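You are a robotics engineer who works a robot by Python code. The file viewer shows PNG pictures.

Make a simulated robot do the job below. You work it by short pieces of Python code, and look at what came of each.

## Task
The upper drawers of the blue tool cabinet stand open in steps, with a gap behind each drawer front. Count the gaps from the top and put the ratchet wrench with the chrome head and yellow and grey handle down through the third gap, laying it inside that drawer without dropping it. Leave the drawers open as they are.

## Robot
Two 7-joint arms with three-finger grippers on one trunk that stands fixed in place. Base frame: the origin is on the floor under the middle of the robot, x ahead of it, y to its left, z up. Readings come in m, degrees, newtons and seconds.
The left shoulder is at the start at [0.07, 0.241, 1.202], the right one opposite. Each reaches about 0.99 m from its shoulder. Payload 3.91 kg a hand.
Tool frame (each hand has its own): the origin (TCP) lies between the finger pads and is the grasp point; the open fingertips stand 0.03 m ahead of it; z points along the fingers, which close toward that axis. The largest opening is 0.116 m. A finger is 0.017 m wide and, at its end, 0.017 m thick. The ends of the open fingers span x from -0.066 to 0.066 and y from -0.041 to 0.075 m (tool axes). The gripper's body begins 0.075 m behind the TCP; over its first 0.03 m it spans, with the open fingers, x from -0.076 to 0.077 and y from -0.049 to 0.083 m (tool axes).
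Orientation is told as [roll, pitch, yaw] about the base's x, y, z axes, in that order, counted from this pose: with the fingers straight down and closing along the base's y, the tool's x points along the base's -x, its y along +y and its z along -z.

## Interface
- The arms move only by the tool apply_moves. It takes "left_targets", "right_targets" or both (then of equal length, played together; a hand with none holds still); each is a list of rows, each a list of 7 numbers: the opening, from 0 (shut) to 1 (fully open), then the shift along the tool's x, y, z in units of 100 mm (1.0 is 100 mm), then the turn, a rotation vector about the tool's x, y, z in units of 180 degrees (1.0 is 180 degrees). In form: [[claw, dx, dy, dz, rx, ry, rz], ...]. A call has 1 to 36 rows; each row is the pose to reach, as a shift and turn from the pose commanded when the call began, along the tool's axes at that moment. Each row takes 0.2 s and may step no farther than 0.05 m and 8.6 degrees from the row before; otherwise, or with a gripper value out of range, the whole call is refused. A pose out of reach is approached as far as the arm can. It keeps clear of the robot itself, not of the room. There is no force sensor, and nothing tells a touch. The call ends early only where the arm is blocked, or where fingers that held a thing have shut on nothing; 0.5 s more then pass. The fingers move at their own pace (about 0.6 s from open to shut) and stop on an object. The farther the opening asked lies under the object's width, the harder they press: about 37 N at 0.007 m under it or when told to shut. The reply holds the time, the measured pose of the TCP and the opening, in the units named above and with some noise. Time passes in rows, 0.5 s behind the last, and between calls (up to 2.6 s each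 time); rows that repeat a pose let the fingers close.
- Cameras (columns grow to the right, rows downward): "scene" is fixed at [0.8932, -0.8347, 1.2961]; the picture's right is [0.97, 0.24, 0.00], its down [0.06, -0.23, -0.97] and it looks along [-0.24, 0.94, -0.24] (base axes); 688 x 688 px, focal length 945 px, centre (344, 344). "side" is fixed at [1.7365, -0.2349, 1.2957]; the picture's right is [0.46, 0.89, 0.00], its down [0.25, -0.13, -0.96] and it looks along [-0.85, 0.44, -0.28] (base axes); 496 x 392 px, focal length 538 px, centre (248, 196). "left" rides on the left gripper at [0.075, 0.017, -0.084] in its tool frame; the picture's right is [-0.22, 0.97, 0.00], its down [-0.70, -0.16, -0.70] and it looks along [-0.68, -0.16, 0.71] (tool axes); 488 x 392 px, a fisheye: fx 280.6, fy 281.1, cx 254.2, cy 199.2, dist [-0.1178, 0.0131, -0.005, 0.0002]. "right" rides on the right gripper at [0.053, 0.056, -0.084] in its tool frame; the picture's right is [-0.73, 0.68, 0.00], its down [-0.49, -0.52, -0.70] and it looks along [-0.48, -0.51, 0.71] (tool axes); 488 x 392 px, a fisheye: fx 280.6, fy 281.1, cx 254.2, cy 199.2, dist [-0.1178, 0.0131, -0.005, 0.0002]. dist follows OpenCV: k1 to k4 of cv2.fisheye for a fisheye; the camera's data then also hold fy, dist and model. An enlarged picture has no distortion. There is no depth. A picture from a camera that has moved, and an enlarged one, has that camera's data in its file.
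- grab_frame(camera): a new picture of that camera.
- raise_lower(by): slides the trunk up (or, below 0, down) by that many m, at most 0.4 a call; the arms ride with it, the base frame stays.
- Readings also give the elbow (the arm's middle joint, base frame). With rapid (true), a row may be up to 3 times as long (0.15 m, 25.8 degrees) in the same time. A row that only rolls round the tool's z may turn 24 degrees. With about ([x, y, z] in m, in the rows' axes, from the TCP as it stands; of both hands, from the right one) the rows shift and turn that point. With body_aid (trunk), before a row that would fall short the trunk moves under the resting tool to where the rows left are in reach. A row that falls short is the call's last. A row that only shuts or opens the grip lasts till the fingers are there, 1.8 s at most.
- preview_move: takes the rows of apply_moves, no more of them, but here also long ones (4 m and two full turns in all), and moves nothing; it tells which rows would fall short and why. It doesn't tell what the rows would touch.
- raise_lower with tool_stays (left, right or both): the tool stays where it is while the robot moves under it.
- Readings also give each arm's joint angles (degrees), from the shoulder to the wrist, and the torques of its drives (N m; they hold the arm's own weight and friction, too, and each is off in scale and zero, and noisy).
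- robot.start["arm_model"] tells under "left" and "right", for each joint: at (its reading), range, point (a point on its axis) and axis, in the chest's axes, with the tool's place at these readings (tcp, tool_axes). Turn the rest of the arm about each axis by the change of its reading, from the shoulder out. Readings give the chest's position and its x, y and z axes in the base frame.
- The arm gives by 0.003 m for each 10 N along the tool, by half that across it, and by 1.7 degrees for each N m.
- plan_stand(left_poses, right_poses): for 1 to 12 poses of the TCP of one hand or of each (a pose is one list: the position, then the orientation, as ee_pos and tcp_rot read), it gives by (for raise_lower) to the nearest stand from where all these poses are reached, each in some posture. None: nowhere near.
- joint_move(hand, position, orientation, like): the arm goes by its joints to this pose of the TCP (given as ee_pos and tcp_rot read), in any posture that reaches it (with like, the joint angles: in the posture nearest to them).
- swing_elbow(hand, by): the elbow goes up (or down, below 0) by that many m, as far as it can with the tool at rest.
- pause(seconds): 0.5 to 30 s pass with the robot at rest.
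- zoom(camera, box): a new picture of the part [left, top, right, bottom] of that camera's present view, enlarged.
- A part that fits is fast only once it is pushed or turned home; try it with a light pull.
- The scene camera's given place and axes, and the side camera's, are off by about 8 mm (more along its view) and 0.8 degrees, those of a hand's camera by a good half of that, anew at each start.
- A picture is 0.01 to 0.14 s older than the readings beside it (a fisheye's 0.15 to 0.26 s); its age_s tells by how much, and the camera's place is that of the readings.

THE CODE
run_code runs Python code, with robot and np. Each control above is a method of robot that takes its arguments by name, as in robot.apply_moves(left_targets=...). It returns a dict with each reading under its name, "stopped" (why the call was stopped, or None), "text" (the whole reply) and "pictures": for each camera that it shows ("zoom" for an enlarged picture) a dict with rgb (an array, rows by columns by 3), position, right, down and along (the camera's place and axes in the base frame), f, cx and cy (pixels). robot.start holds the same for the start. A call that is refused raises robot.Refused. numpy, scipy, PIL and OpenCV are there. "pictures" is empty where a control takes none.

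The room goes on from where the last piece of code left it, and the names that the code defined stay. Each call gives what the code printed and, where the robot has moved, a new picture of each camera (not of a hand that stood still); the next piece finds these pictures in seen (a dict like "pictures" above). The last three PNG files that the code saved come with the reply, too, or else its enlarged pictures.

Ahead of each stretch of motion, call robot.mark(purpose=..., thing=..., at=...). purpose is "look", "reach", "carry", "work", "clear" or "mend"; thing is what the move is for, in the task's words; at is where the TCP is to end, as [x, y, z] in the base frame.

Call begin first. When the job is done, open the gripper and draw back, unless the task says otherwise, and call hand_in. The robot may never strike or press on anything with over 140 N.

Request:
begin()

```text
The code runs in /workdir/runs/start0.
t: 0.0
left_ee_pos: [0.4386, 0.5737, 1.179]
left_tcp_rot: [0.0, 0.0, 0.1]
left_finger_gap: 0.1161
left_joint angles: [160.9, 2.4, -48.8, 100.9, 35.7, -76.8, -31.9]
left_joint torques: [15.38, -9.99, -2.97, -11.13, 0.1, 0.03, 0.12]
left_elbow: [0.2104, 0.2806, 1.5408]
right_ee_pos: [0.4288, 0.0693, 1.23]
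right_tcp_rot: [0.0, 0.0, 0.0]
right_finger_gap: 0.116
right_joint angles: [134.6, 16.0, 80.9, 100.6, 99.2, 105.7, -133.4]
right_joint torques: [21.57, 4.13, 8.49, -9.18, 0.01, 0.08, 0.23]
right_elbow: [0.3357, -0.3126, 1.4547]
trunk travel left (down, up): [-0.739, 0.101]
chest position: [0.0043, 0.0014, 1.2023]
chest axes: [[1.0, 0.0004, -0.0033], [-0.0004, 1.0, -0.0014], [0.0033, 0.0014, 1.0]]
at 0 s; pictures: scene, right, left, side
```

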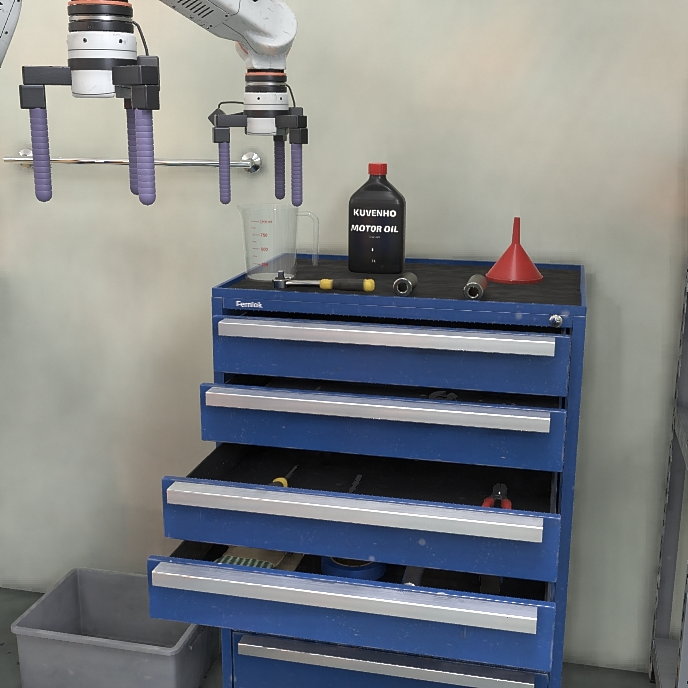

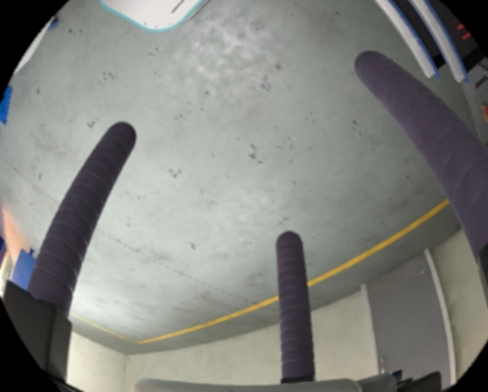

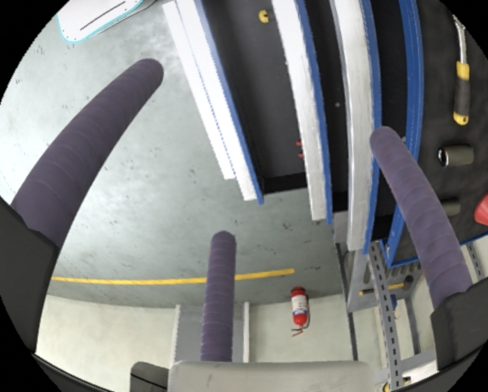

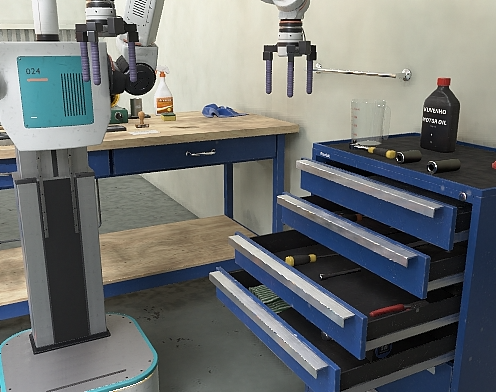

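```python
import json
from PIL import Image
S=robot.start
print(S.keys())
for k,p in S['pictures'].items():
    print(k,{a:(np.round(b,4).tolist() if a!='rgb' and not isinstance(b,str) else None) for a,b in p.items()})
print(S['arm_model'])
z1=robot.zoom(camera='scene',box=[200,200,440,440])
z2=robot.zoom(camera='side',box=[280,80,496,296])
z3=robot.zoom(camera='side',box=[190,170,412,392])
print({a:b for a,b in z1['pictures']['zoom'].items() if a!='rgb'},z1['pictures']['zoom']['rgb'].shape)
```

```text
dict_keys(['stopped', 'text', 't', 'left_ee_pos', 'left_tcp_rot', 'left_finger_gap', 'left_joint angles', 'left_joint torques', 'left_elbow', 'right_ee_pos', 'right_tcp_rot', 'right_finger_gap', 'right_joint angles', 'right_joint torques', 'right_elbow', 'trunk travel left (down, up)', 'chest position', 'chest axes', 'pictures', 'arm_model'])
scene {'position': [0.8932, -0.8347, 1.2961], 'right': [0.9698, 0.2437, 0.0], 'down': [0.0588, -0.2338, -0.9705], 'along': [-0.2366, 0.9412, -0.2411], 'f': 945.1, 'cx': 344.0, 'cy': 344.0, 'age_s': 0.046, 'rgb': None}
right {'position': [0.3778, 0.1252, 1.3155], 'right': [0.7311, 0.6823, -0.003], 'down': [0.4895, -0.5216, 0.6988], 'along': [0.4752, -0.5123, -0.7153], 'f': 280.6, 'cx': 254.2, 'cy': 199.2, 'fy': 281.1, 'dist': [-0.1178, 0.0131, -0.005, 0.0002], 'model': None, 'age_s': 0.208, 'rgb': None}
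left {'position': [0.3648, 0.5922, 1.2642], 'right': [0.2234, 0.9748, -0.0001], 'down': [0.6969, -0.1596, 0.6992], 'along': [0.6815, -0.1563, -0.715], 'f': 280.6, 'cx': 254.2, 'cy': 199.2, 'fy': 281.1, 'dist': [-0.1178, 0.0131, -0.005, 0.0002], 'model': None, 'age_s': 0.206, 'rgb': None}
side {'position': [1.7365, -0.2349, 1.2957], 'right': [0.4627, 0.8865, 0.0], 'down': [0.246, -0.1284, -0.9607], 'along': [-0.8517, 0.4445, -0.2775], 'f': 538.5, 'cx': 248.0, 'cy': 196.0, 'age_s': 0.078, 'rgb': None}
{'left': {'at': [160.91, 2.44, -48.76, 100.88, 35.73, -76.79, -31.93], 'range': [[-66.0, 170.0], [-23.0, 147.0], [-147.0, 147.0], [2.0, 144.0], [-164.0, 164.0], [-164.0, 164.0], [-172.0, 172.0]], 'point': [[0.066, 0.1634, 0.0008], [0.066, 0.2394, 0.0009], [0.1019, 0.2439, 0.1059], [0.2057, 0.2791, 0.3429], [0.2874, 0.3761, 0.3196], [0.4308, 0.5698, 0.2091], [0.4312, 0.5699, 0.1541]], 'axis': [[0.0, -1.0, -0.0014], [-0.9461, -0.0004, 0.3239], [-0.3236, -0.0413, -0.9453], [-0.7205, 0.6583, 0.2179], [-0.5412, -0.7303, 0.4168], [0.455, -0.7358, 0.5015], [-0.0061, -0.002, 1.0]], 'slides': [False, False, False, False, False, False, False], 'tcp': [0.4322, 0.5702, -0.0159], 'tool_axes': [[-1.0, -0.0002, -0.0061], [-0.0002, 1.0, 0.002], [0.0061, 0.002, -1.0]]}, 'right': {'at': [134.55, 16.03, 80.92, 100.59, 99.18, 105.67, -133.43], 'range': [[-66.0, 170.0], [-23.0, 147.0], [-147.0, 147.0], [2.0, 144.0], [-164.0, 164.0], [-164.0, 164.0], [-172.0, 172.0]], 'point': [[0.066, -0.1667, 0.0004], [0.066, -0.2426, 0.0003], [0.1418, -0.2734, 0.0753], [0.3286, -0.3143, 0.2532], [0.374, -0.1948, 0.2697], [0.4201, 0.066, 0.2579], [0.4204, 0.0662, 0.2029]], 'axis': [[0.0, -1.0, -0.0014], [0.7039, 0.001, -0.7103], [0.6826, -0.2771, 0.6762], [-0.6642, 0.1507, 0.7322], [0.1741, 0.9837, -0.0446], [-0.6262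, 0.5965, -0.5021], [0.0052, 0.0022, -1.0]], 'slides': [False, False, False, False, False, False, False], 'tcp': [0.4213, 0.0666, 0.0329], 'tool_axes': [[-1.0, 0.0002, -0.0052], [0.0002, 1.0, 0.0022], [0.0052, 0.0022, -1.0]]}}
{'position': array([ 0.8932, -0.8347,  1.2961]), 'right': array([0.9698, 0.2437, 0.    ]), 'down': array([ 0.0588, -0.2338, -0.9705]), 'along': array([-0.2366,  0.9412, -0.2411]), 'f': 2709.4, 'cx': 412.8, 'cy': 412.8, 'age_s': 0.046} (688, 688, 3)
at 0 s; pictures: 002_zoom.png, 003_zoom.png, 004_zoom.png
```

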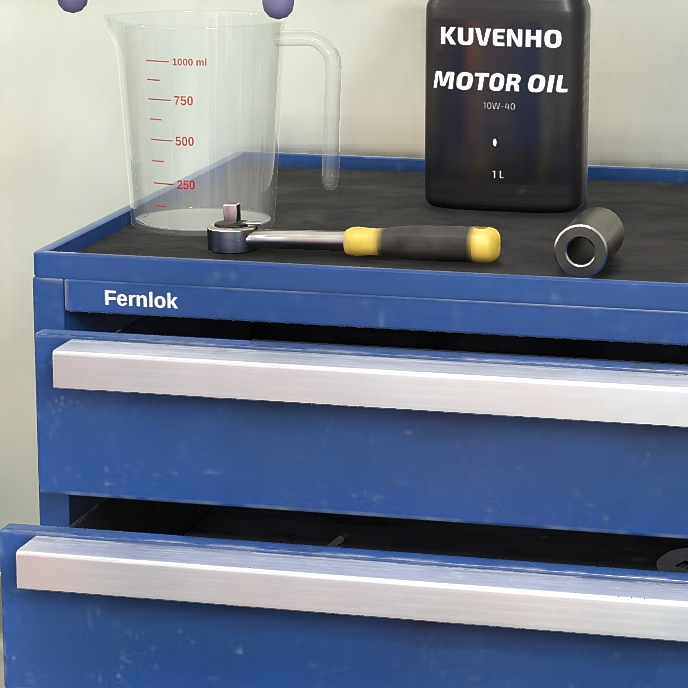

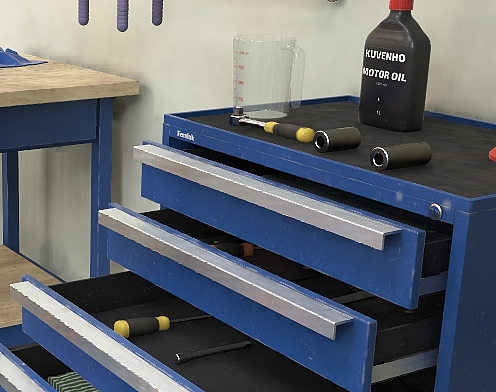

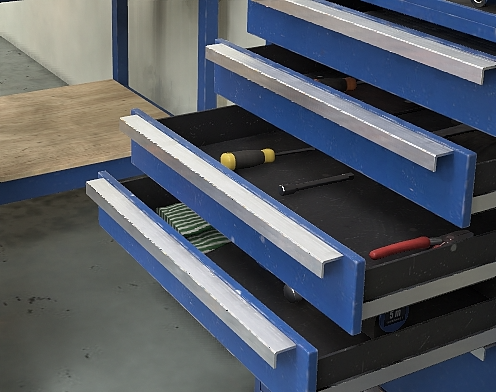

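```python
Z={}
def zm(name,cam,box):
    r=robot.zoom(camera=cam,box=box); Z[name]=r['pictures']['zoom']; return Z[name]
Z['s1']=z1['pictures']['zoom'];Z['d1']=z2['pictures']['zoom'];Z['d2']=z3['pictures']['zoom']
zm('s2','scene',[130,360,390,620]);zm('s3','scene',[380,370,640,630]);zm('s4','scene',[400,220,620,440])
for k in Z: print(k,Z[k]['f'],Z[k]['cx'],Z[k]['cy'],Z[k]['rgb'].shape)
```

```text
s1 2709.4 412.8 412.8 (688, 688, 3)
d1 977.3 45.9 210.5 (392, 496, 3)
d2 950.9 154.4 45.9 (392, 496, 3)
s2 2501.0 566.3 -42.3 (688, 688, 3)
s3 2501.0 -95.3 -68.8 (688, 688, 3)
s4 2955.7 -175.1 387.8 (688, 688, 3)
at 0 s; pictures: 005_zoom.png, 006_zoom.png, 007_zoom.png
```

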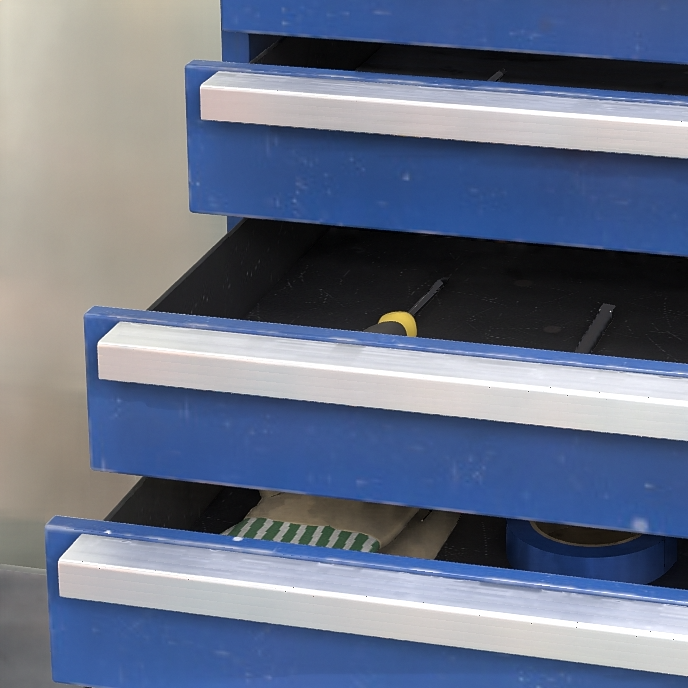

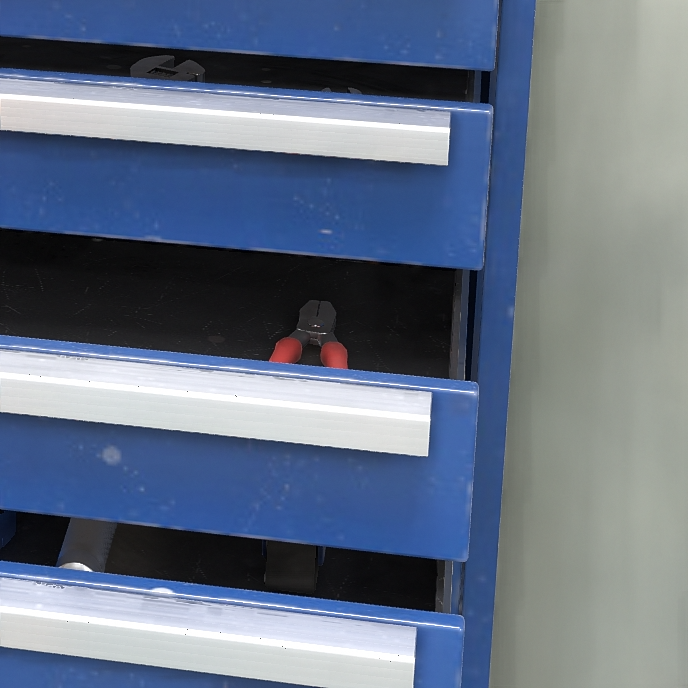

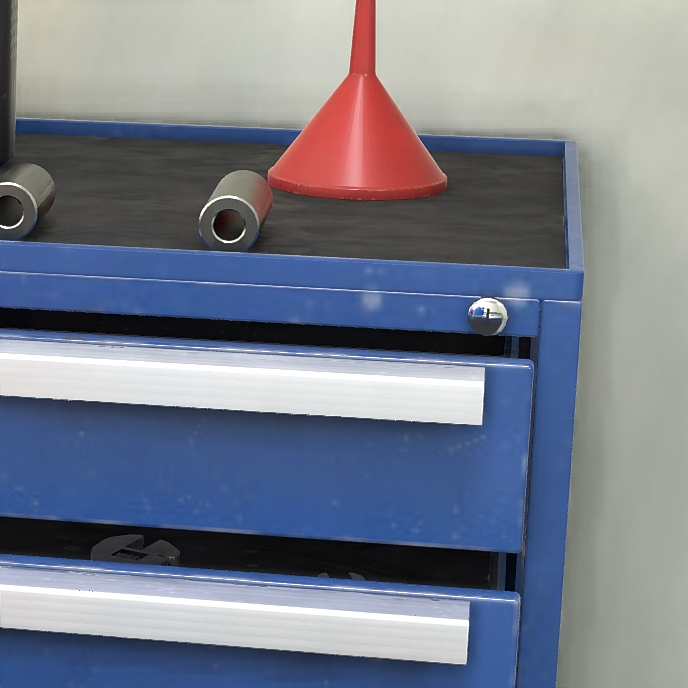

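```python
zm('l1','left',[150,0,400,230]);zm('l2','left',[360,0,488,170]);zm('d3','side',[335,115,435,195])
for k in ['l1','l2']: print(k,{a:b for a,b in Z[k].items() if a!='rgb'},Z[k]['rgb'].shape)
```

```text
l1 {'position': array([0.3648, 0.5922, 1.2642]), 'right': array([ 2.234e-01,  9.748e-01, -1.000e-04]), 'down': array([ 0.6969, -0.1596,  0.6992]), 'along': array([ 0.6815, -0.1563, -0.715 ]), 'f': 338.4, 'cx': 187.5, 'cy': 427.1, 'age_s': 0.206} (488, 488, 3)
l2 {'position': array([0.3648, 0.5922, 1.2642]), 'right': array([ 2.234e-01,  9.748e-01, -1.000e-04]), 'down': array([ 0.6969, -0.1596,  0.6992]), 'along': array([ 0.6815, -0.1563, -0.715 ]), 'f': 240.1, 'cx': -27.1, 'cy': 514.7, 'age_s': 0.206} (488, 488, 3)
at 0 s; pictures: 008_zoom.png, 009_zoom.png, 010_zoom.png
```

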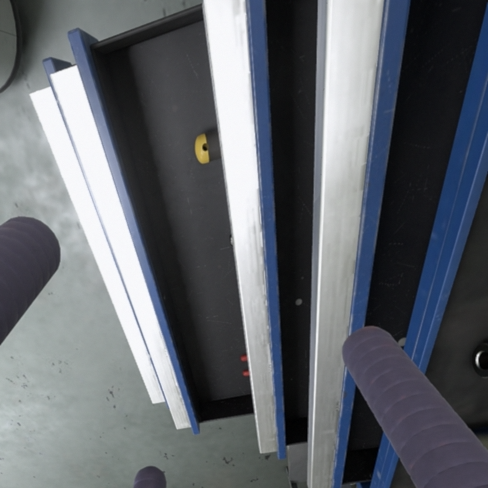

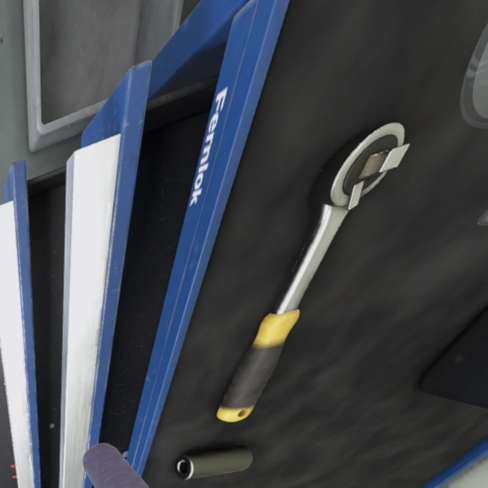

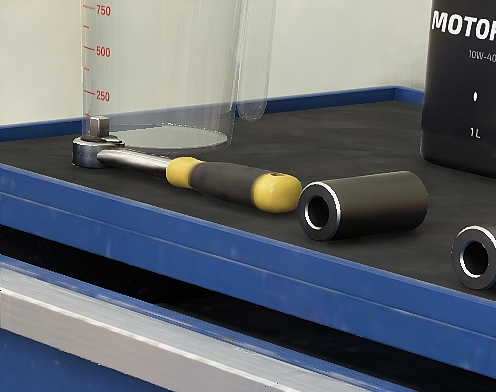

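```python
import cv2
from scipy.spatial.transform import Rotation as Rot
from scipy.optimize import least_squares
for k in ['scene','side','left','right']: Z[k]=S['pictures'][k]
def ray(p,u,v):
    if p.get('dist') is not None:
        K=np.array([[p['f'],0,p['cx']],[0,p['fy'],p['cy']],[0,0,1]])
        x,y=cv2.fisheye.undistortPoints(np.array([[[u,v]]],float),K,np.array(p['dist']))[0,0]
    else: x,y=(u-p['cx'])/p['f'],(v-p['cy'])/p['f']
    d=np.array(p['right'])*x+np.array(p['down'])*y+np.array(p['along'])
    return np.array(p['position']),d/np.linalg.norm(d)
def tri(obs):
    A=np.zeros((3,3));b=np.zeros(3);R=[]
    for k,u,v in obs:
        o,d=ray(Z[k],u,v);M=np.eye(3)-np.outer(d,d);A+=M;b+=M@o;R.append((o,M))
    X=np.linalg.solve(A,b)
    return X,[np.linalg.norm(M@(X-o)) for o,M in R]
P={
'top FL':[('s1',35,252),('d1',164,115)],
'top FR':[('s4',583,271),('d1',470,201)],
'd1 TL':[('s1',36,333),('d1',143,142),('l2',133,66)],
'd1 TR':[('s4',534,364),('d1',419,232)],
'd1 BR':[('s4',521,553),('d1',411,309)],
'd2 TL':[('s2',186,64),('d1',108,205)],
'd2 TR':[('s3',492,108),('d2',470,154),('l1',279,459)],
'd2 BR':[('s3',483,270),('d2',462,228)],
'd3 TL':[('s2',85,313),('d2',131,110),('l1',68,33)],
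'd3 TR':[('s3',477,388),('d2',358,262),('l1',193,435)],
'd3 BR':[('s3',467,561),('d2',353,335)],
'd4 TL':[('s2',46,525),('d2',98,173),('l1',43,61)],
'd4 TR':[('s3',463,624),('d2',310,353)],
'drive top':[('s1',232,205),('d3',99,118),('l2',403,155)],
'handle end':[('s1',501,245),('d3',294,194),('l2',231,419)],
'collar':[('s1',345,240),('d3',173,170),('l2',284,315)],
'sd yellow neck':[('s2',400,323),('d2',268,155)],
'sd tip':[('s2',441,281),('d2',316,148)],
'sd end':[('d2',221,160),('l1',197,150)],
'sock1':[('s1',580,250),('d3',319,211),('l2',184,468)],
}
for k,o in P.items():
    X,r=tri(o);print(k,X.round(4),np.round(r,4))
```

```text
top FL [0.2252 0.8055 0.9633] [0.006 0.006]
top FR [0.9099 0.8159 0.9611] [0.0046 0.0046]
d1 TL [0.274  0.7229 0.928 ] [0.017  0.0064 0.0122]
d1 TR [0.8869 0.7549 0.9214] [0.0044 0.0044]
d1 BR [0.8863 0.7568 0.8142] [0.0048 0.0048]
d2 TL [0.2517 0.6701 0.813 ] [0.0077 0.0077]
d2 TR [0.8993 0.6576 0.8243] [0.0133 0.0112 0.0089]
d2 BR [0.888  0.6811 0.7048] [0.0064 0.0064]
d3 TL [0.2777 0.476  0.7129] [0.0167 0.0066 0.0119]
d3 TR [0.9017 0.4825 0.716 ] [0.0141 0.0118 0.0097]
d3 BR [0.8904 0.5009 0.5959] [0.0078 0.0078]
d4 TL [0.2778 0.4096 0.6039] [0.0171 0.0071 0.012 ]
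d4 TR [0.8911 0.432  0.5924] [0.0091 0.0091]
drive top [0.3579 0.8701 0.9928] [0.0171 0.0067 0.0129]
handle end [0.5407 0.8693 0.9753] [0.0162 0.0101 0.0101]
collar [0.4386 0.8649 0.9742] [0.0182 0.0091 0.0132]
sd yellow neck [0.3885 0.7064 0.6245] [0.0088 0.0088]
sd tip [0.3833 0.8197 0.6136] [0.0074 0.0074]
sd end [0.4194 0.5893 0.6398] [0.0043 0.0043]
sock1 [0.5992 0.8346 0.9809] [0.0159 0.011  0.0103]
at 0 s; pictures: none, as the robot has not moved
```

```python
zm('sfL','scene',[200,110,320,230]);zm('sfR','scene',[20,80,170,230]);zm('dfL','side',[245,40,335,112])
```

```text
at 0 s; pictures: 011_zoom.png, 012_zoom.png, 013_zoom.png
```

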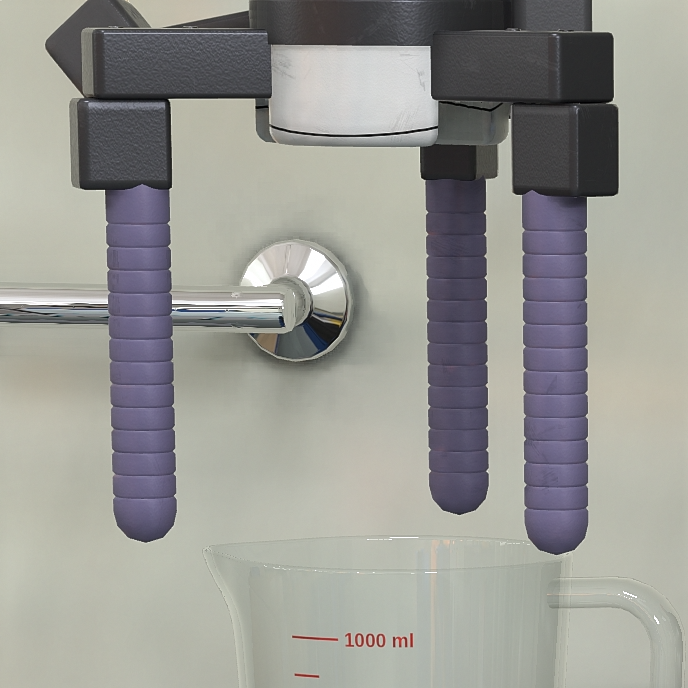

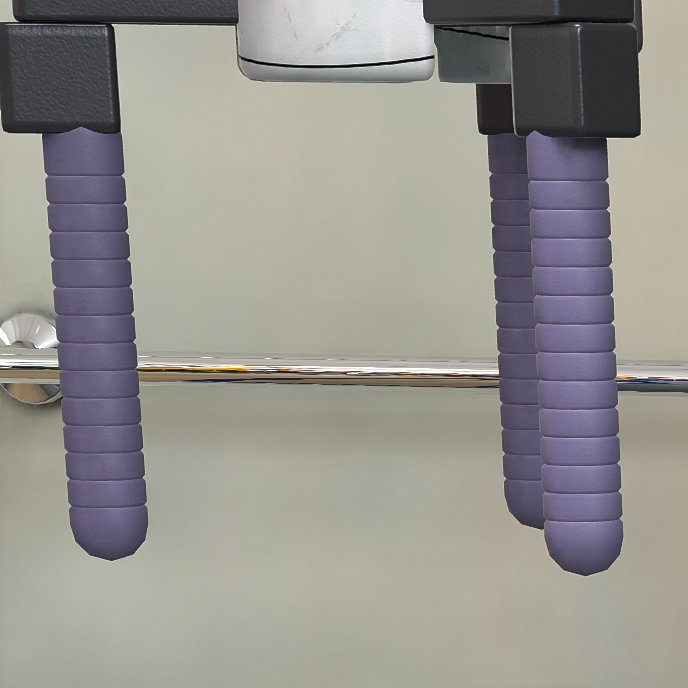

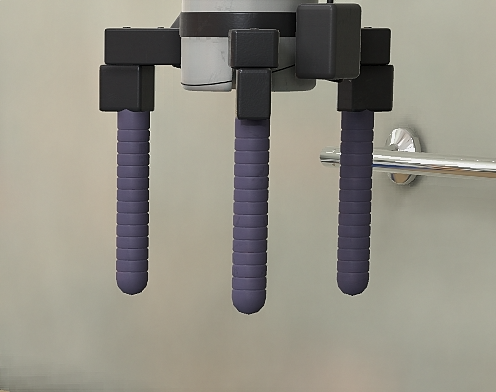

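```python
zm('dfR','side',[62,25,152,97]);zm('d4','side',[215,215,345,318]);zm('d5','side',[330,245,460,348])
```

```text
at 0 s; pictures: 014_zoom.png, 015_zoom.png, 016_zoom.png
```

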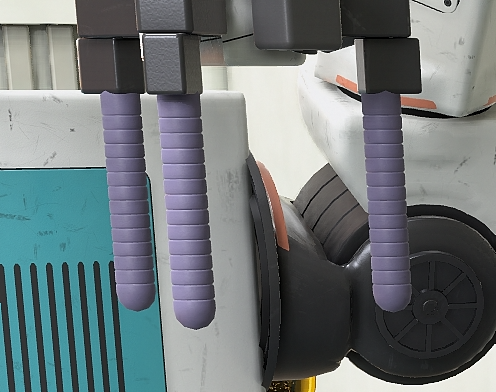

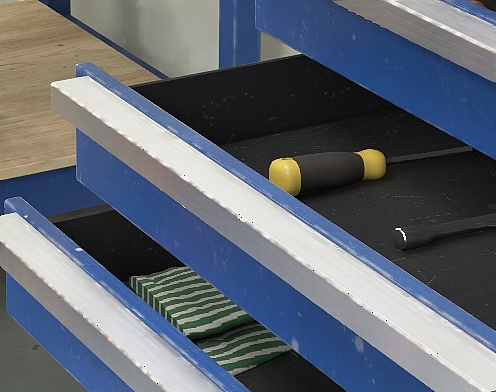

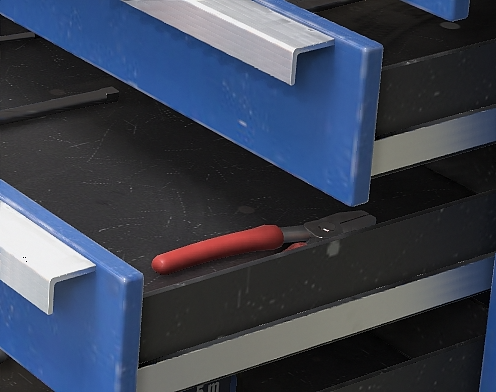

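```python
R0=np.diag([-1.,1,-1])
def Rtool(rpy): return Rot.from_euler('xyz',rpy,degrees=True).as_matrix()@R0
def camof(k): return {'s':'scene','d':'side','l':'left'}[k[0]] if k not in('scene','side','left','right') else k
def proj(p,X,corr=None):
    Rc=np.array([p['right'],p['down'],p['along']],float)
    c=Rc@(np.array(X)-np.array(p['position']))
    if corr is not None: c=Rot.from_rotvec(corr[3:]).apply(c-corr[:3])
    x,y=c[0]/c[2],c[1]/c[2]
    if p.get('dist') is not None:
        r=np.hypot(c[0],c[1]);th=np.arctan2(r,c[2]);k=p['dist'];td=th*(1+k[0]*th**2+k[1]*th**4+k[2]*th**6+k[3]*th**8)
        return np.array([p['cx']+p['f']*td*c[0]/r,p['cy']+p['fy']*td*c[1]/r])
    return np.array([p['cx']+p['f']*x,p['cy']+p['f']*y])
def fing(pos,rpy,gap,z=0.0215):
    r=gap/2+0.0085;R=Rtool(rpy)
    return [np.array(pos)+R@np.array([r*np.cos(a),r*np.sin(a),z]) for a in np.radians([90,210,330])]
FL=fing(S['left_ee_pos'],S['left_tcp_rot'],.116);FR=fing(S['right_ee_pos'],S['right_tcp_rot'],.116)
known=[('sfL',FL[0],459,485,2),('sfL',FL[1],556,523,2),('sfL',FL[2],145,511,2),
('sfR',FR[0],540,494,4),('sfR',FR[1],583,537,2),('sfR',FR[2],109,522,2),
('dfL',FL[0],352,280,1.5),('dfL',FL[1],248.5,297,1.5),('dfL',FL[2],132,279,1.5),
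('dfR',FR[0],392,293,1.5),('dfR',FR[1],194,308,1.5),('dfR',FR[2],136,292,1.5),
('left',FL[0],385,141,2),('left',FL[1],223,244,2),('left',FL[2],147,74,2)]
for k,X,u,v,s in known: print(k,proj(Z[k],X).round(1),u,v)
names=['x0','y0','yaw','W','zt','ul','ur','o1','o2','o3','o4','t1','t2','t3','t4','h','hl','hr','hd','hz','hh']
init=dict(x0=.225,y0=.81,yaw=0,W=.68,zt=.962,ul=.025,ur=.66,o1=.06,o2=.135,o3=.32,o4=.39,t1=.922,t2=.812,t3=.703,t4=.593,h=.106,hl=.05,hr=.635,hd=.025,hz=.01,hh=.02)
def cab(m,u,w,z):
    c,s=np.cos(m['yaw']),np.sin(m['yaw']);return np.array([m['x0']+c*u+s*w,m['y0']+s*u-c*w,z])
def mp(m,n):
    if n=='FL':return cab(m,0,0,m['zt'])
    if n=='FR':return cab(m,m['W'],0,m['zt'])
    i=n[1]
    if n[0]=='d': return cab(m,m['ul'] if n[3]=='L' else m['ur'],m['o'+i],m['t'+i]-(m['h'] if n[2]=='B' else 0))
    return cab(m,m['hl'] if n[3]=='L' else m['hr'],m['o'+i]+m['hd'],m['t'+i]-m['hz']-(m['hh'] if n[2]=='B' else 0))
MO={'FL':[('s1',35,252),('d1',164,115)],'FR':[('s4',583,271),('d1',470,201)],
'd1TL':[('s1',36,333),('d1',143,142),('l2',133,66)],'d1TR':[('s4',534,364),('d1',419,232)],'d1BR':[('s4',521,553),('d1',411,309)],'d1BL':[('s1',40,491),('d1',141,196)],
'd2TL':[('s2',186,64),('d1',108,205)],'d2TR':[('s3',492,108),('d5',367,48),('l1',279,459)],'d2BR':[('s3',483,270),('d5',354,207)],'d2BL':[('s2',190,212),('d4',255,28)],
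'd3TL':[('s2',85,313),('d4',76,65),('l1',68,33)],'d3TR':[('s3',477,388),('d5',126,279),('l1',193,435)],'d3BR':[('s3',467,561),('d2',353,335)],'d3BL':[('s2',91,470),('d4',76,180)],
'd4TL':[('s2',46,525),('d4',4,200),('l1',43,61)],'d4TR':[('s3',463,624),('d2',310,353)],
'h3TL':[('s2',97,342),('d4',51,83),('l1',50,74)],'h3BL':[('s2',99,378),('d4',52,108)],'h3TR':[('s3',430,417),('d5',50,279),('l1',177,429)],'h3BR':[('s3',429,456),('d5',49,315)],
'h2TL':[('s2',200,85),('d2',206,47)],'h2BL':[('s2',201,119)],'h2TR':[('s3',450,129),('d5',293,51),('l1',260,453)],'h2BR':[('s3',448,165),('d5',291,85)],
'h1TL':[('s1',52,350),('l2',74,152),('d1',133,147)],'h1TR':[('s4',484,381),('d1',384,234)],'h1BR':[('s4',483,425),('d1',383,250)],
'h4TL':[('s2',58,559),('l1',30,93),('d2',86,182)],'h4TR':[('s3',415,659),('l1',153,403),('d2',275,352)]}
FP={'drive top':[('s1',232,205),('d3',99,118),('l2',403,155)],
'handle end':[('s1',501,245),('d3',294,194),('l2',231,419)],
'collar':[('s1',345,240),('d3',173,170),('l2',282,317)],
'sd neck':[('s2',400,323),('d4',372,164)],
'sd tip':[('s2',441,281),('d4',472,149)],
'sd end':[('d4',271,177),('l1',197,150)],
'ext tip':[('s2',607,308),('d5',116,93)],
'plier tip':[('s3',319,303),('d5',372,216)],
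'sock1':[('s1',580,250),('d3',319,211),('l2',184,468)]}
fk=list(FP);cams=['scene','side','left']
def unpack(x):
    C={c:x[6*i:6*i+6] for i,c in enumerate(cams)};m=dict(zip(names,x[18:18+len(names)]));F=dict(zip(fk,x[18+len(names):].reshape(-1,3)));return C,m,F
def res(x,verbose=False):
    C,m,F=unpack(x);r=[]
    for c in cams:
        s=.55 if c=='left' else 1
        r+=list(C[c][:3]/(np.array([.006,.006,.012])*s))+list(C[c][3:]/(np.radians(.6)*s))
    def add(n,k,X,u,v,s):
        e=proj(Z[k],X,C[camof(k)])-[u,v];r.extend(e/s)
        if verbose and np.abs(e).max()>2:print(n,k,e.round(1))
    for k,X,u,v,s in known:add('f',k,X,u,v,s)
    for n,o in MO.items():
        for k,u,v in o:add(n,k,mp(m,n),u,v,1.5)
    for n,o in FP.items():
        for k,u,v in o:add(n,k,F[n],u,v,2.5)
    return np.array(r)
x0=np.r_[np.zeros(18),[init[n] for n in names],np.concatenate([tri(FP[k])[0] for k in fk])]
sol=least_squares(res,x0,loss='soft_l1',x_scale=.01);C,m,F=unpack(sol.x);res(sol.x,True)
cov=np.linalg.inv(sol.jac.T@sol.jac);sd=np.sqrt(np.diag(cov))
for c in cams:print(c,C[c][:3].round(4),np.degrees(C[c][3:]).round(2))
print({k:(round(v,4),round(s,4)) for (k,v),s in zip(m.items(),sd[18:])})
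for k in F:print(k,F[k].round(4))
```

```text
sfL [536.6 501.6] 459 485
sfL [635.7 539.8] 556 523
sfL [221.3 529.6] 145 511
sfR [598.4 508.6] 540 494
sfR [642.5 551.6] 583 537
sfR [164.1 539.8] 109 522
dfL [354.4 277.6] 352 280
dfL [250.6 295.5] 248.5 297
dfL [133.9 276.8] 132 279
dfR [393.5 288.4] 392 293
dfR [195.7 304.2] 194 308
dfR [137.7 287.7] 136 292
left [384.5 135.4] 385 141
left [220.9 239.4] 223 244
left [141.8  67.2] 147 74
d1TL l2 [-0.6  2. ]
d3TR s3 [0.6 2.2]
d4TR s3 [0.8 2.1]
drive top d3 [2.1 0.2]
handle end d3 [-0.6  2. ]
collar l2 [-1.4 -3.2]
sd neck d4 [ 0.3 -2.4]
scene [ 0.004   0.0023 -0.0165] [ 0.17 -0.72  0.08]
side [-0.0004  0.0022  0.0004] [-0.14 -0.03 -0.14]
left [-0.0007 -0.0026 -0.0027] [-0.01  0.28  0.22]
{'x0': (np.float64(0.2611), np.float64(0.0018)), 'y0': (np.float64(0.7799), np.float64(0.003)), 'yaw': (np.float64(0.002), np.float64(0.002)), 'W': (np.float64(0.6769), np.float64(0.0019)), 'zt': (np.float64(0.9682), np.float64(0.001)), 'ul': (np.float64(0.0218), np.float64(0.0016)), 'ur': (np.float64(0.6531), np.float64(0.0019)), 'o1': (np.float64(0.0585), np.float64(0.0029)), 'o2': (np.float64(0.1289), np.float64(0.0028)), 'o3': (np.float64(0.304), np.float64(0.0028)), 'o4': (np.float64(0.371), np.float64(0.0029)), 't1': (np.float64(0.9287), np.float64(0.0007)), 't2': (np.float64(0.8201), np.float64(0.0008)), 't3': (np.float64(0.712), np.float64(0.0009)), 't4': (np.float64(0.6035), np.float64(0.0011)), 'h': (np.float64(0.1046), np.float64(0.0005)), 'hl': (np.float64(0.046), np.float64(0.0017)), 'hr': (np.float64(0.6288), np.float64(0.0019)), 'hd': (np.float64(0.0353), np.float64(0.0007)), 'hz': (np.float64(0.0028), np.float64(0.0005)), 'hh': (np.float64(0.023), np.float64(0.0005))}
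drive top [0.3659 0.8725 0.9898]
handle end [0.5511 0.8722 0.971 ]
collar [0.4474 0.8667 0.9699]
sd neck [0.4209 0.6834 0.6344]
sd tip [0.4198 0.7875 0.6261]
sd end [0.4164 0.5878 0.6377]
ext tip [0.5463 0.7738 0.6234]
plier tip [0.8077 0.787  0.6287]
sock1 [0.6102 0.8371 0.9762]
at 0 s; pictures: none, as the robot has not moved
```

```python
zm('sj','scene',[225,190,345,310]);zm('dj','side',[330,90,420,162]);zm('sh','scene',[170,0,330,160])
```

```text
at 0 s; pictures: 017_zoom.png, 018_zoom.png, 019_zoom.png
```

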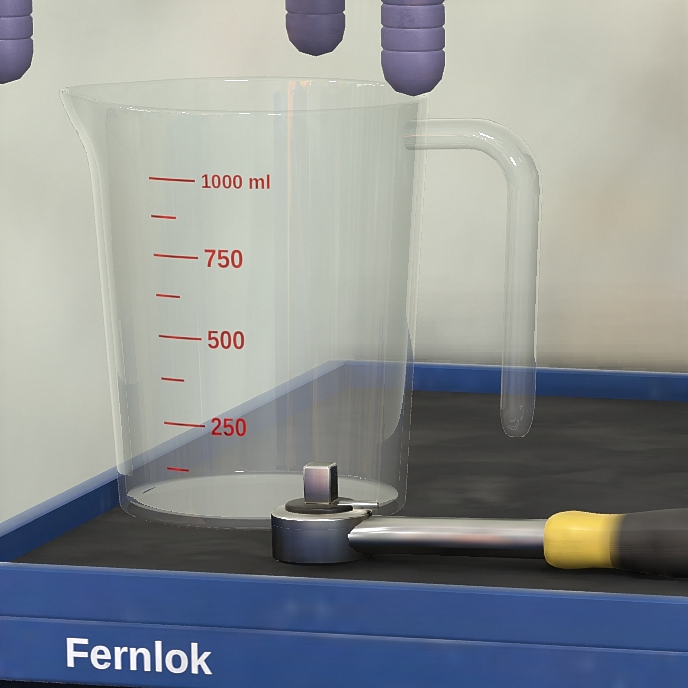

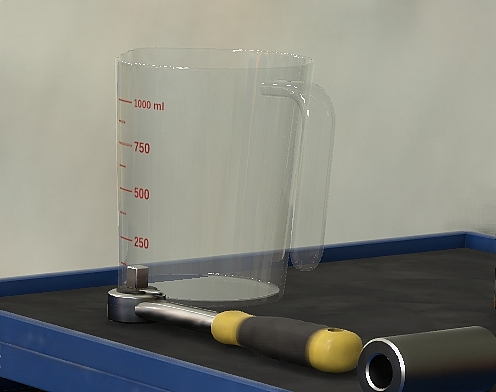

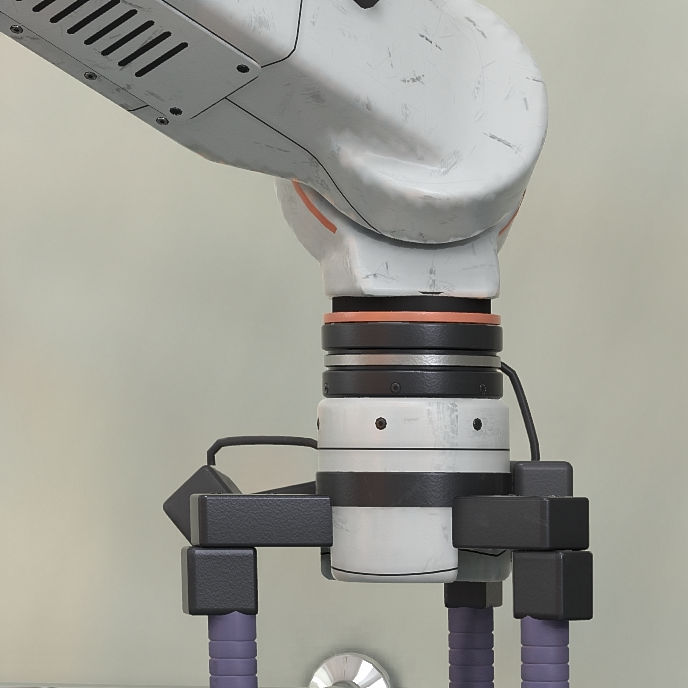

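```python
def corrp(p,c):
    q=dict(p);Rc=np.array([p['right'],p['down'],p['along']],float)
    q['position']=np.array(p['position'])+Rc.T@c[:3];Rn=Rot.from_rotvec(c[3:]).as_matrix()@Rc
    q['right'],q['down'],q['along']=Rn;return q
def cz(k): return corrp(Z[k],C[camof(k)])
def tri(obs):
    A=np.zeros((3,3));b=np.zeros(3);R=[]
    for k,u,v in obs:
        o,d=ray(cz(k),u,v);M=np.eye(3)-np.outer(d,d);A+=M;b+=M@o;R.append((o,M))
    X=np.linalg.solve(A,b)
    return X.round(4),np.round([np.linalg.norm(M@(X-o)) for o,M in R],4)
def onpl(k,u,v,ax,val):
    o,d=ray(cz(k),u,v);return (o+d*(val-o[ax])/d[ax]).round(4)
for n,o in {'jug base':[('sj',263,494),('dj',204,290)],'jug top':[('sj',260,95),('dj',214,58)],'jug handle end':[('sj',517,425),('dj',305,262)],
'bottle cap':[('scene',378,164),('side',444,78)],'head top':[('sj',317,512),('dj',134,294)],'head bot':[('sj',317,555),('dj',134,316)],'drive':[('sj',321,465),('dj',137,267)],
'box2':[('sh',542,490),('dfL',328,42)],'wrist':[('scene',266,30),('side',291,2)]}.items(): print(n,*tri(o))
print('handle top/bot',onpl('s1',430,225,1,.87),onpl('s1',430,261,1,.87),onpl('s1',362,226,1,.868),onpl('s1',362,255,1,.868),onpl('s1',482,227,1,.872),onpl('s1',482,263,1,.872))
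print('head L/R',onpl('sj',272,535,1,.872),onpl('sj',362,535,1,.872))
print('l2 axis',[onpl('l2',u,v,2,.971) for u,v in [(235,411),(255,368),(277,327),(292,300),(330,220)]])
print('ext near end',onpl('d4',399,238,2,.629),'plier end',onpl('d5',153,265,2,.63))
print('floor left corner',onpl('d4',225,143,0,.30),onpl('d4',390,108,0,.30))
print('d3 back edge',onpl('d5',143,275,2,.712),onpl('d4',93,63,2,.712),onpl('s2',92,306,2,.712))
print(robot.plan_stand(left_poses=[[.48,.863,.993,0,0,0],[.48,.863,1.08,0,0,0],[.5,.54,1.05,0,0,0],[.52,.54,.655,0,0,0]])['text'])
print(robot.plan_stand(left_poses=[[.48,.863,.993,0,0,0],[.48,.863,1.08,0,0,0],[.6,.54,1.05,0,0,0],[.64,.54,.655,0,0,0]])['text'])
```

```text
jug base [0.3161 0.9648 0.9608] [0.0006 0.0006]
jug top [0.3188 0.9596 1.1038] [0.0008 0.0008]
jug handle end [0.4108 0.9603 0.9918] [0.0009 0.0009]
bottle cap [0.5103 1.09   1.1838] [0.001 0.001]
head top [0.3656 0.8698 0.9739] [0.0001 0.0001]
head bot [0.365  0.8711 0.9596] [0.0008 0.0008]
drive [0.3673 0.8696 0.9902] [0.0004 0.0004]
box2 [0.4803 0.5935 1.282 ] [0.0039 0.0039]
wrist [0.4405 0.5723 1.4018] [0.0063 0.0063]
handle top/bot [0.5035 0.87   0.9816] [0.5036 0.87   0.9575] [0.4576 0.868  0.9792] [0.4576 0.868  0.9597] [0.5381 0.872  0.9816] [0.5384 0.872  0.9575]
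head L/R [0.349  0.872  0.9647] [0.3807 0.872  0.9662]
l2 axis [array([0.5397, 0.8704, 0.971 ]), array([0.493 , 0.8678, 0.971 ]), array([0.4577, 0.8686, 0.971 ]), array([0.4381, 0.8694, 0.971 ]), array([0.3901, 0.8667, 0.971 ])]
ext near end [0.547  0.6225 0.629 ] plier end [0.7925 0.6051 0.63  ]
floor left corner [0.3    0.6118 0.6215] [0.3    0.7853 0.6228]
d3 back edge [0.9158 0.4884 0.712 ] [0.2877 0.4899 0.712 ] [0.284  0.4865 0.712 ]
by: None
by: None
at 0 s; pictures: scene, side
```

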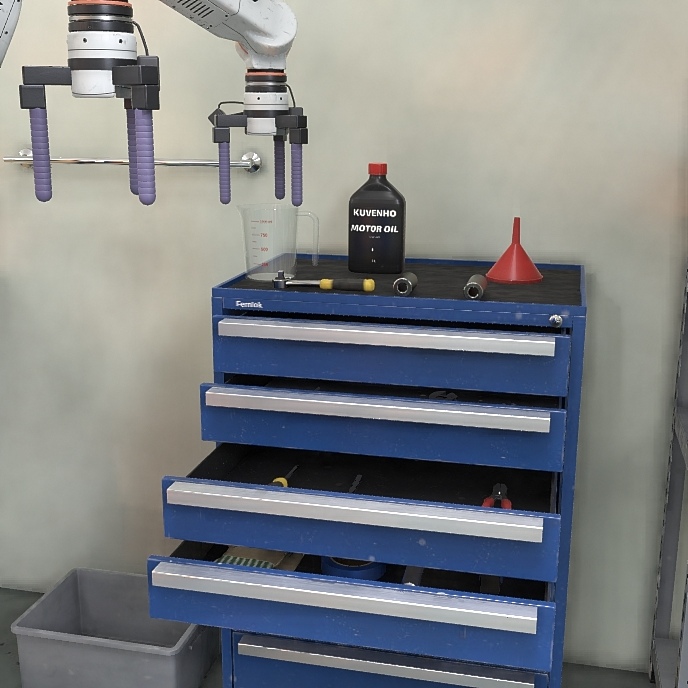

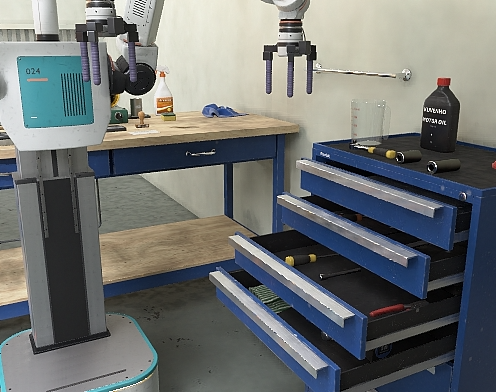

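```python
for p in [[.48,.863,.993,0,0,0],[.47,.863,.993,0,0,0],[.48,.863,1.08,0,0,0],[.48,.86,.993,10,0,0],[.48,.86,.993,15,0,0],[.5,.54,1.05,0,0,0],[.5,.54,.655,0,0,0],[.56,.54,.655,0,0,0],[.64,.54,.655,0,0,0]]:
    print(p,robot.plan_stand(left_poses=[p])['text'])
AM=S['arm_model']['left']
def fk_(q,chest):
    R=np.eye(3);t=np.zeros(3);pts=[]
    for i in range(7):
        a=np.array(AM['axis'][i]);p=np.array(AM['point'][i]);pts.append(R@p+t+chest)
        Ri=Rot.from_rotvec(a/np.linalg.norm(a)*np.radians(q[i]-AM['at'][i])).as_matrix()
        t=R@(p-Ri@p)+t;R=R@Ri
    return R@np.array(AM['tcp'])+t+chest,R@np.array(AM['tool_axes']).T,pts
print(fk_(S['left_joint angles'],np.array(S['chest position'])))
pp=np.array(AM['point']);print(np.linalg.norm(pp[3]-pp[1]),np.linalg.norm(pp[5]-pp[3]))
cur_p=np.array(S['left_ee_pos']);cur_R=Rtool(S['left_tcp_rot'])
def row(p,R,g,p0=None,Rb=None):
    p0=cur_p if p0 is None else p0;Rb=cur_R if Rb is None else Rb
    return [float(g)]+list(Rb.T@(np.array(p)-p0)*10)+list(Rot.from_matrix(Rb.T@R).as_rotvec()/np.pi)
for roll in (0,10,15):
    print(robot.preview_move(left_targets=[row([.478,.85,1.08],Rtool([roll,0,0]),.6),row([.478,.862,.993],Rtool([roll,0,0]),.6)])['text'])
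```

```text
[0.48, 0.863, 0.993, 0, 0, 0] by: None
[0.47, 0.863, 0.993, 0, 0, 0] by: None
[0.48, 0.863, 1.08, 0, 0, 0] by: None
[0.48, 0.86, 0.993, 10, 0, 0] by: 0.0
[0.48, 0.86, 0.993, 15, 0, 0] by: 0.0
[0.5, 0.54, 1.05, 0, 0, 0] by: 0.0
[0.5, 0.54, 0.655, 0, 0, 0] by: 0.0
[0.56, 0.54, 0.655, 0, 0, 0] by: -0.1
[0.64, 0.54, 0.655, 0, 0, 0] by: -0.3
(array([0.43613355, 0.57174617, 1.18649311]), array([[-1.00000490e+00, -9.25870701e-04,  5.15540741e-03],
       [-9.23449134e-04,  9.99997569e-01,  2.83981848e-03],
       [-5.15763815e-03,  2.83624902e-03, -1.00000328e+00]]), [array([0.0703, 0.1648, 1.2031]), array([0.0703, 0.2408, 1.2032]), array([0.10621936, 0.24522254, 1.30819667]), array([0.21005233, 0.2802575 , 1.54520668]), array([0.29169274, 0.37731395, 1.52193291]), array([0.43494606, 0.57115723, 1.41149392]), array([0.4352941 , 0.57130343, 1.35649367])])
0.37155912046402517 0.39125303832686076
every row is in reach
every row is in reach
every row is in reach
at 0 s; pictures: scene, side
```

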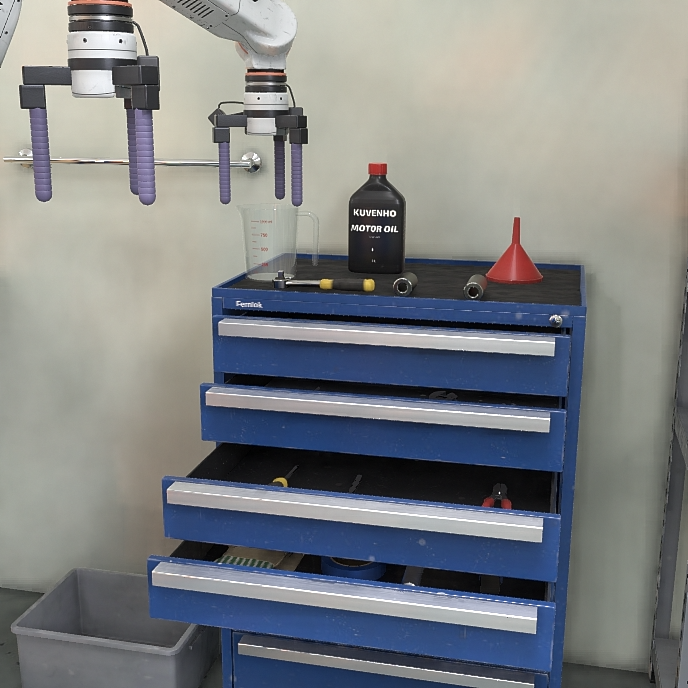

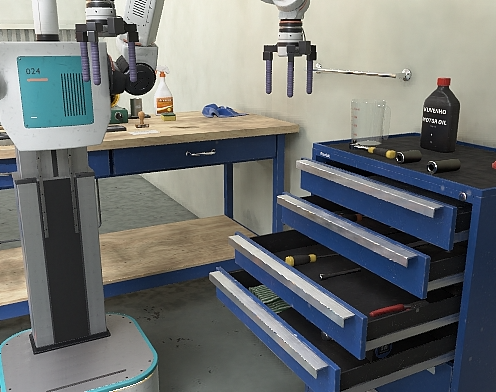

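```python
from scipy.spatial.transform import Slerp
from math import comb
cur_g=1.0
def bez(ctrl,n=400):
    ctrl=np.array(ctrl,float);k=len(ctrl)-1;t=np.linspace(0,1,n)[:,None]
    return sum(comb(k,i)*t**i*(1-t)**(k-i)*ctrl[i] for i in range(k+1))
def plan(path,R1,g1,n,ease=.75):
    L=np.r_[0,np.cumsum(np.linalg.norm(np.diff(path,axis=0),axis=1))];rows=[];pts=[]
    sl=Slerp([0,1],Rot.from_matrix([cur_R,R1]))
    for i in range(1,n+1):
        t=i/n;s=min(1,ease*(.5-.5*np.cos(np.pi*t))+(1-ease)*t)
        p=np.array([np.interp(s*L[-1],L,path[:,j]) for j in range(3)]) if L[-1]>0 else path[-1]
        rows.append(row(p,sl(s).as_matrix(),cur_g+(g1-cur_g)*s));pts.append(p)
    return rows,np.array(pts)
def go(rows):
    global cur_p,cur_R,cur_g,last
    last=robot.apply_moves(left_targets=rows);r=rows[-1]
    cur_p=cur_p+cur_R@np.array(r[1:4])/10;cur_R=cur_R@Rot.from_rotvec(np.array(r[4:])*np.pi).as_matrix();cur_g=r[0]
    print('stopped',last['stopped'],'cmd',cur_p.round(4))
    for k in ['t','left_ee_pos','left_tcp_rot','left_finger_gap','left_joint angles','left_joint torques','left_elbow','chest position']:print(k,last[k])
    return last
RG=Rtool([5,0,.7])
pre=np.array([.479,.854,1.06])
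rows,pts=plan(bez([cur_p,[.46,.72,1.17],[.479,.845,1.14],pre]),RG,.65,12)
print(robot.preview_move(left_targets=rows)['text'])
robot.mark(purpose='reach',thing='ratchet wrench',at=[.479,.860,.991])
r=go(rows)
```

```text
every row is in reach
stopped None cmd [0.479 0.854 1.06 ]
t 3.7
left_ee_pos [0.4809, 0.8515, 1.0634]
left_tcp_rot [5.1, 0.1, 0.4]
left_finger_gap 0.0746
left_joint angles [132.4, 40.2, -46.0, 48.0, 34.9, -82.9, -35.7]
left_joint torques [19.86, -16.68, -3.46, -11.17, -0.11, 0.25, 0.19]
left_elbow [0.2829, 0.4961, 1.3635]
chest position [0.0043, 0.0026, 1.2005]
at 4 s; pictures: scene, left, side
```

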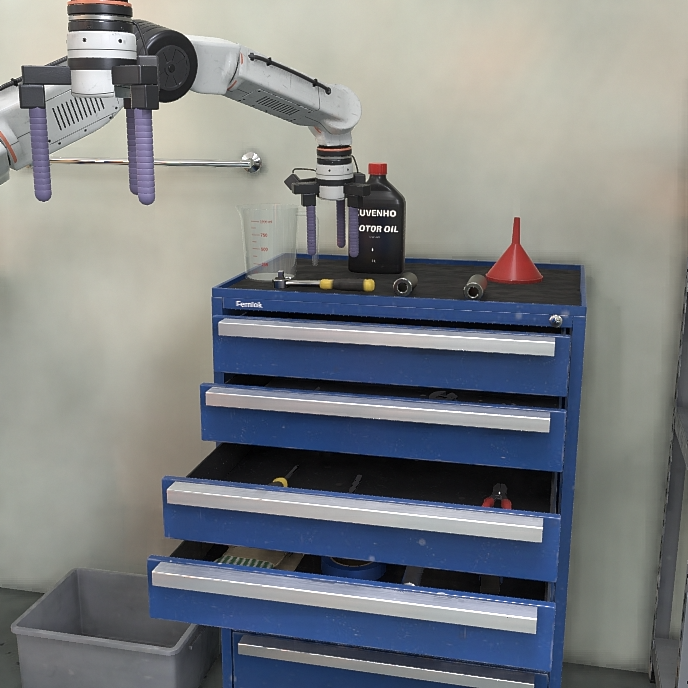

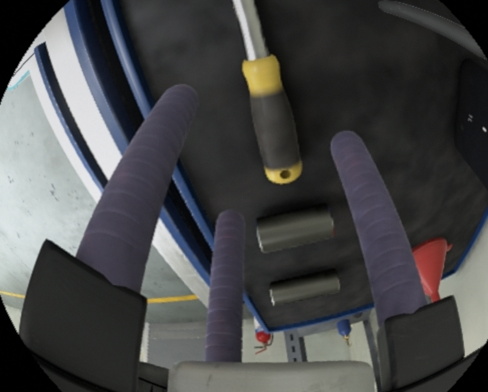

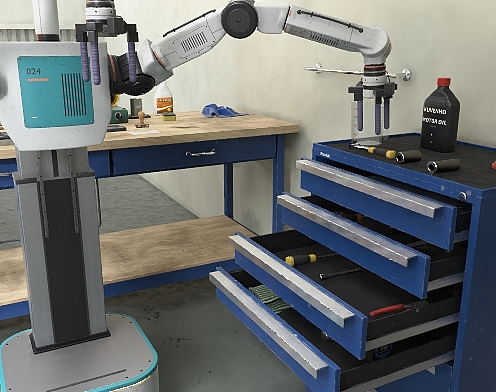

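```python
g=robot.grab_frame(camera='left');Z['l3']=g['pictures']['left'];print(g['text'])
zm('l4','left',[200,20,350,200]);zm('s5','scene',[270,185,390,305]);zm('d6','side',[335,100,420,168])
print(Z['l3']['position'],Z['l4']['position'])
Fg=fing(last['left_ee_pos'],last['left_tcp_rot'],last['left_finger_gap'])
for k in ['s5','d6','l3']:print(k,[proj(cz(k),X).round(1) for X in Fg])
print([proj(cz('l4'),X).round(1) for X in [F['collar'],F['handle end']]])
```

```text
taken
[0.407  0.8612 1.1469] [0.407  0.8612 1.1469]
s5 [array([412.1, 327.4]), array([484. , 379.9]), array([244.2, 370.1])]
d6 [array([301. , 149.3]), array([250.8, 181.4]), array([149.9, 160.2])]
l3 [array([351.9, 150.9]), array([233. , 226.4]), array([182. , 103.4])]
[array([187.6, 162.9]), array([255.7, 439.9])]
at 4 s; pictures: 040_zoom.png, 041_zoom.png, 042_zoom.png
```

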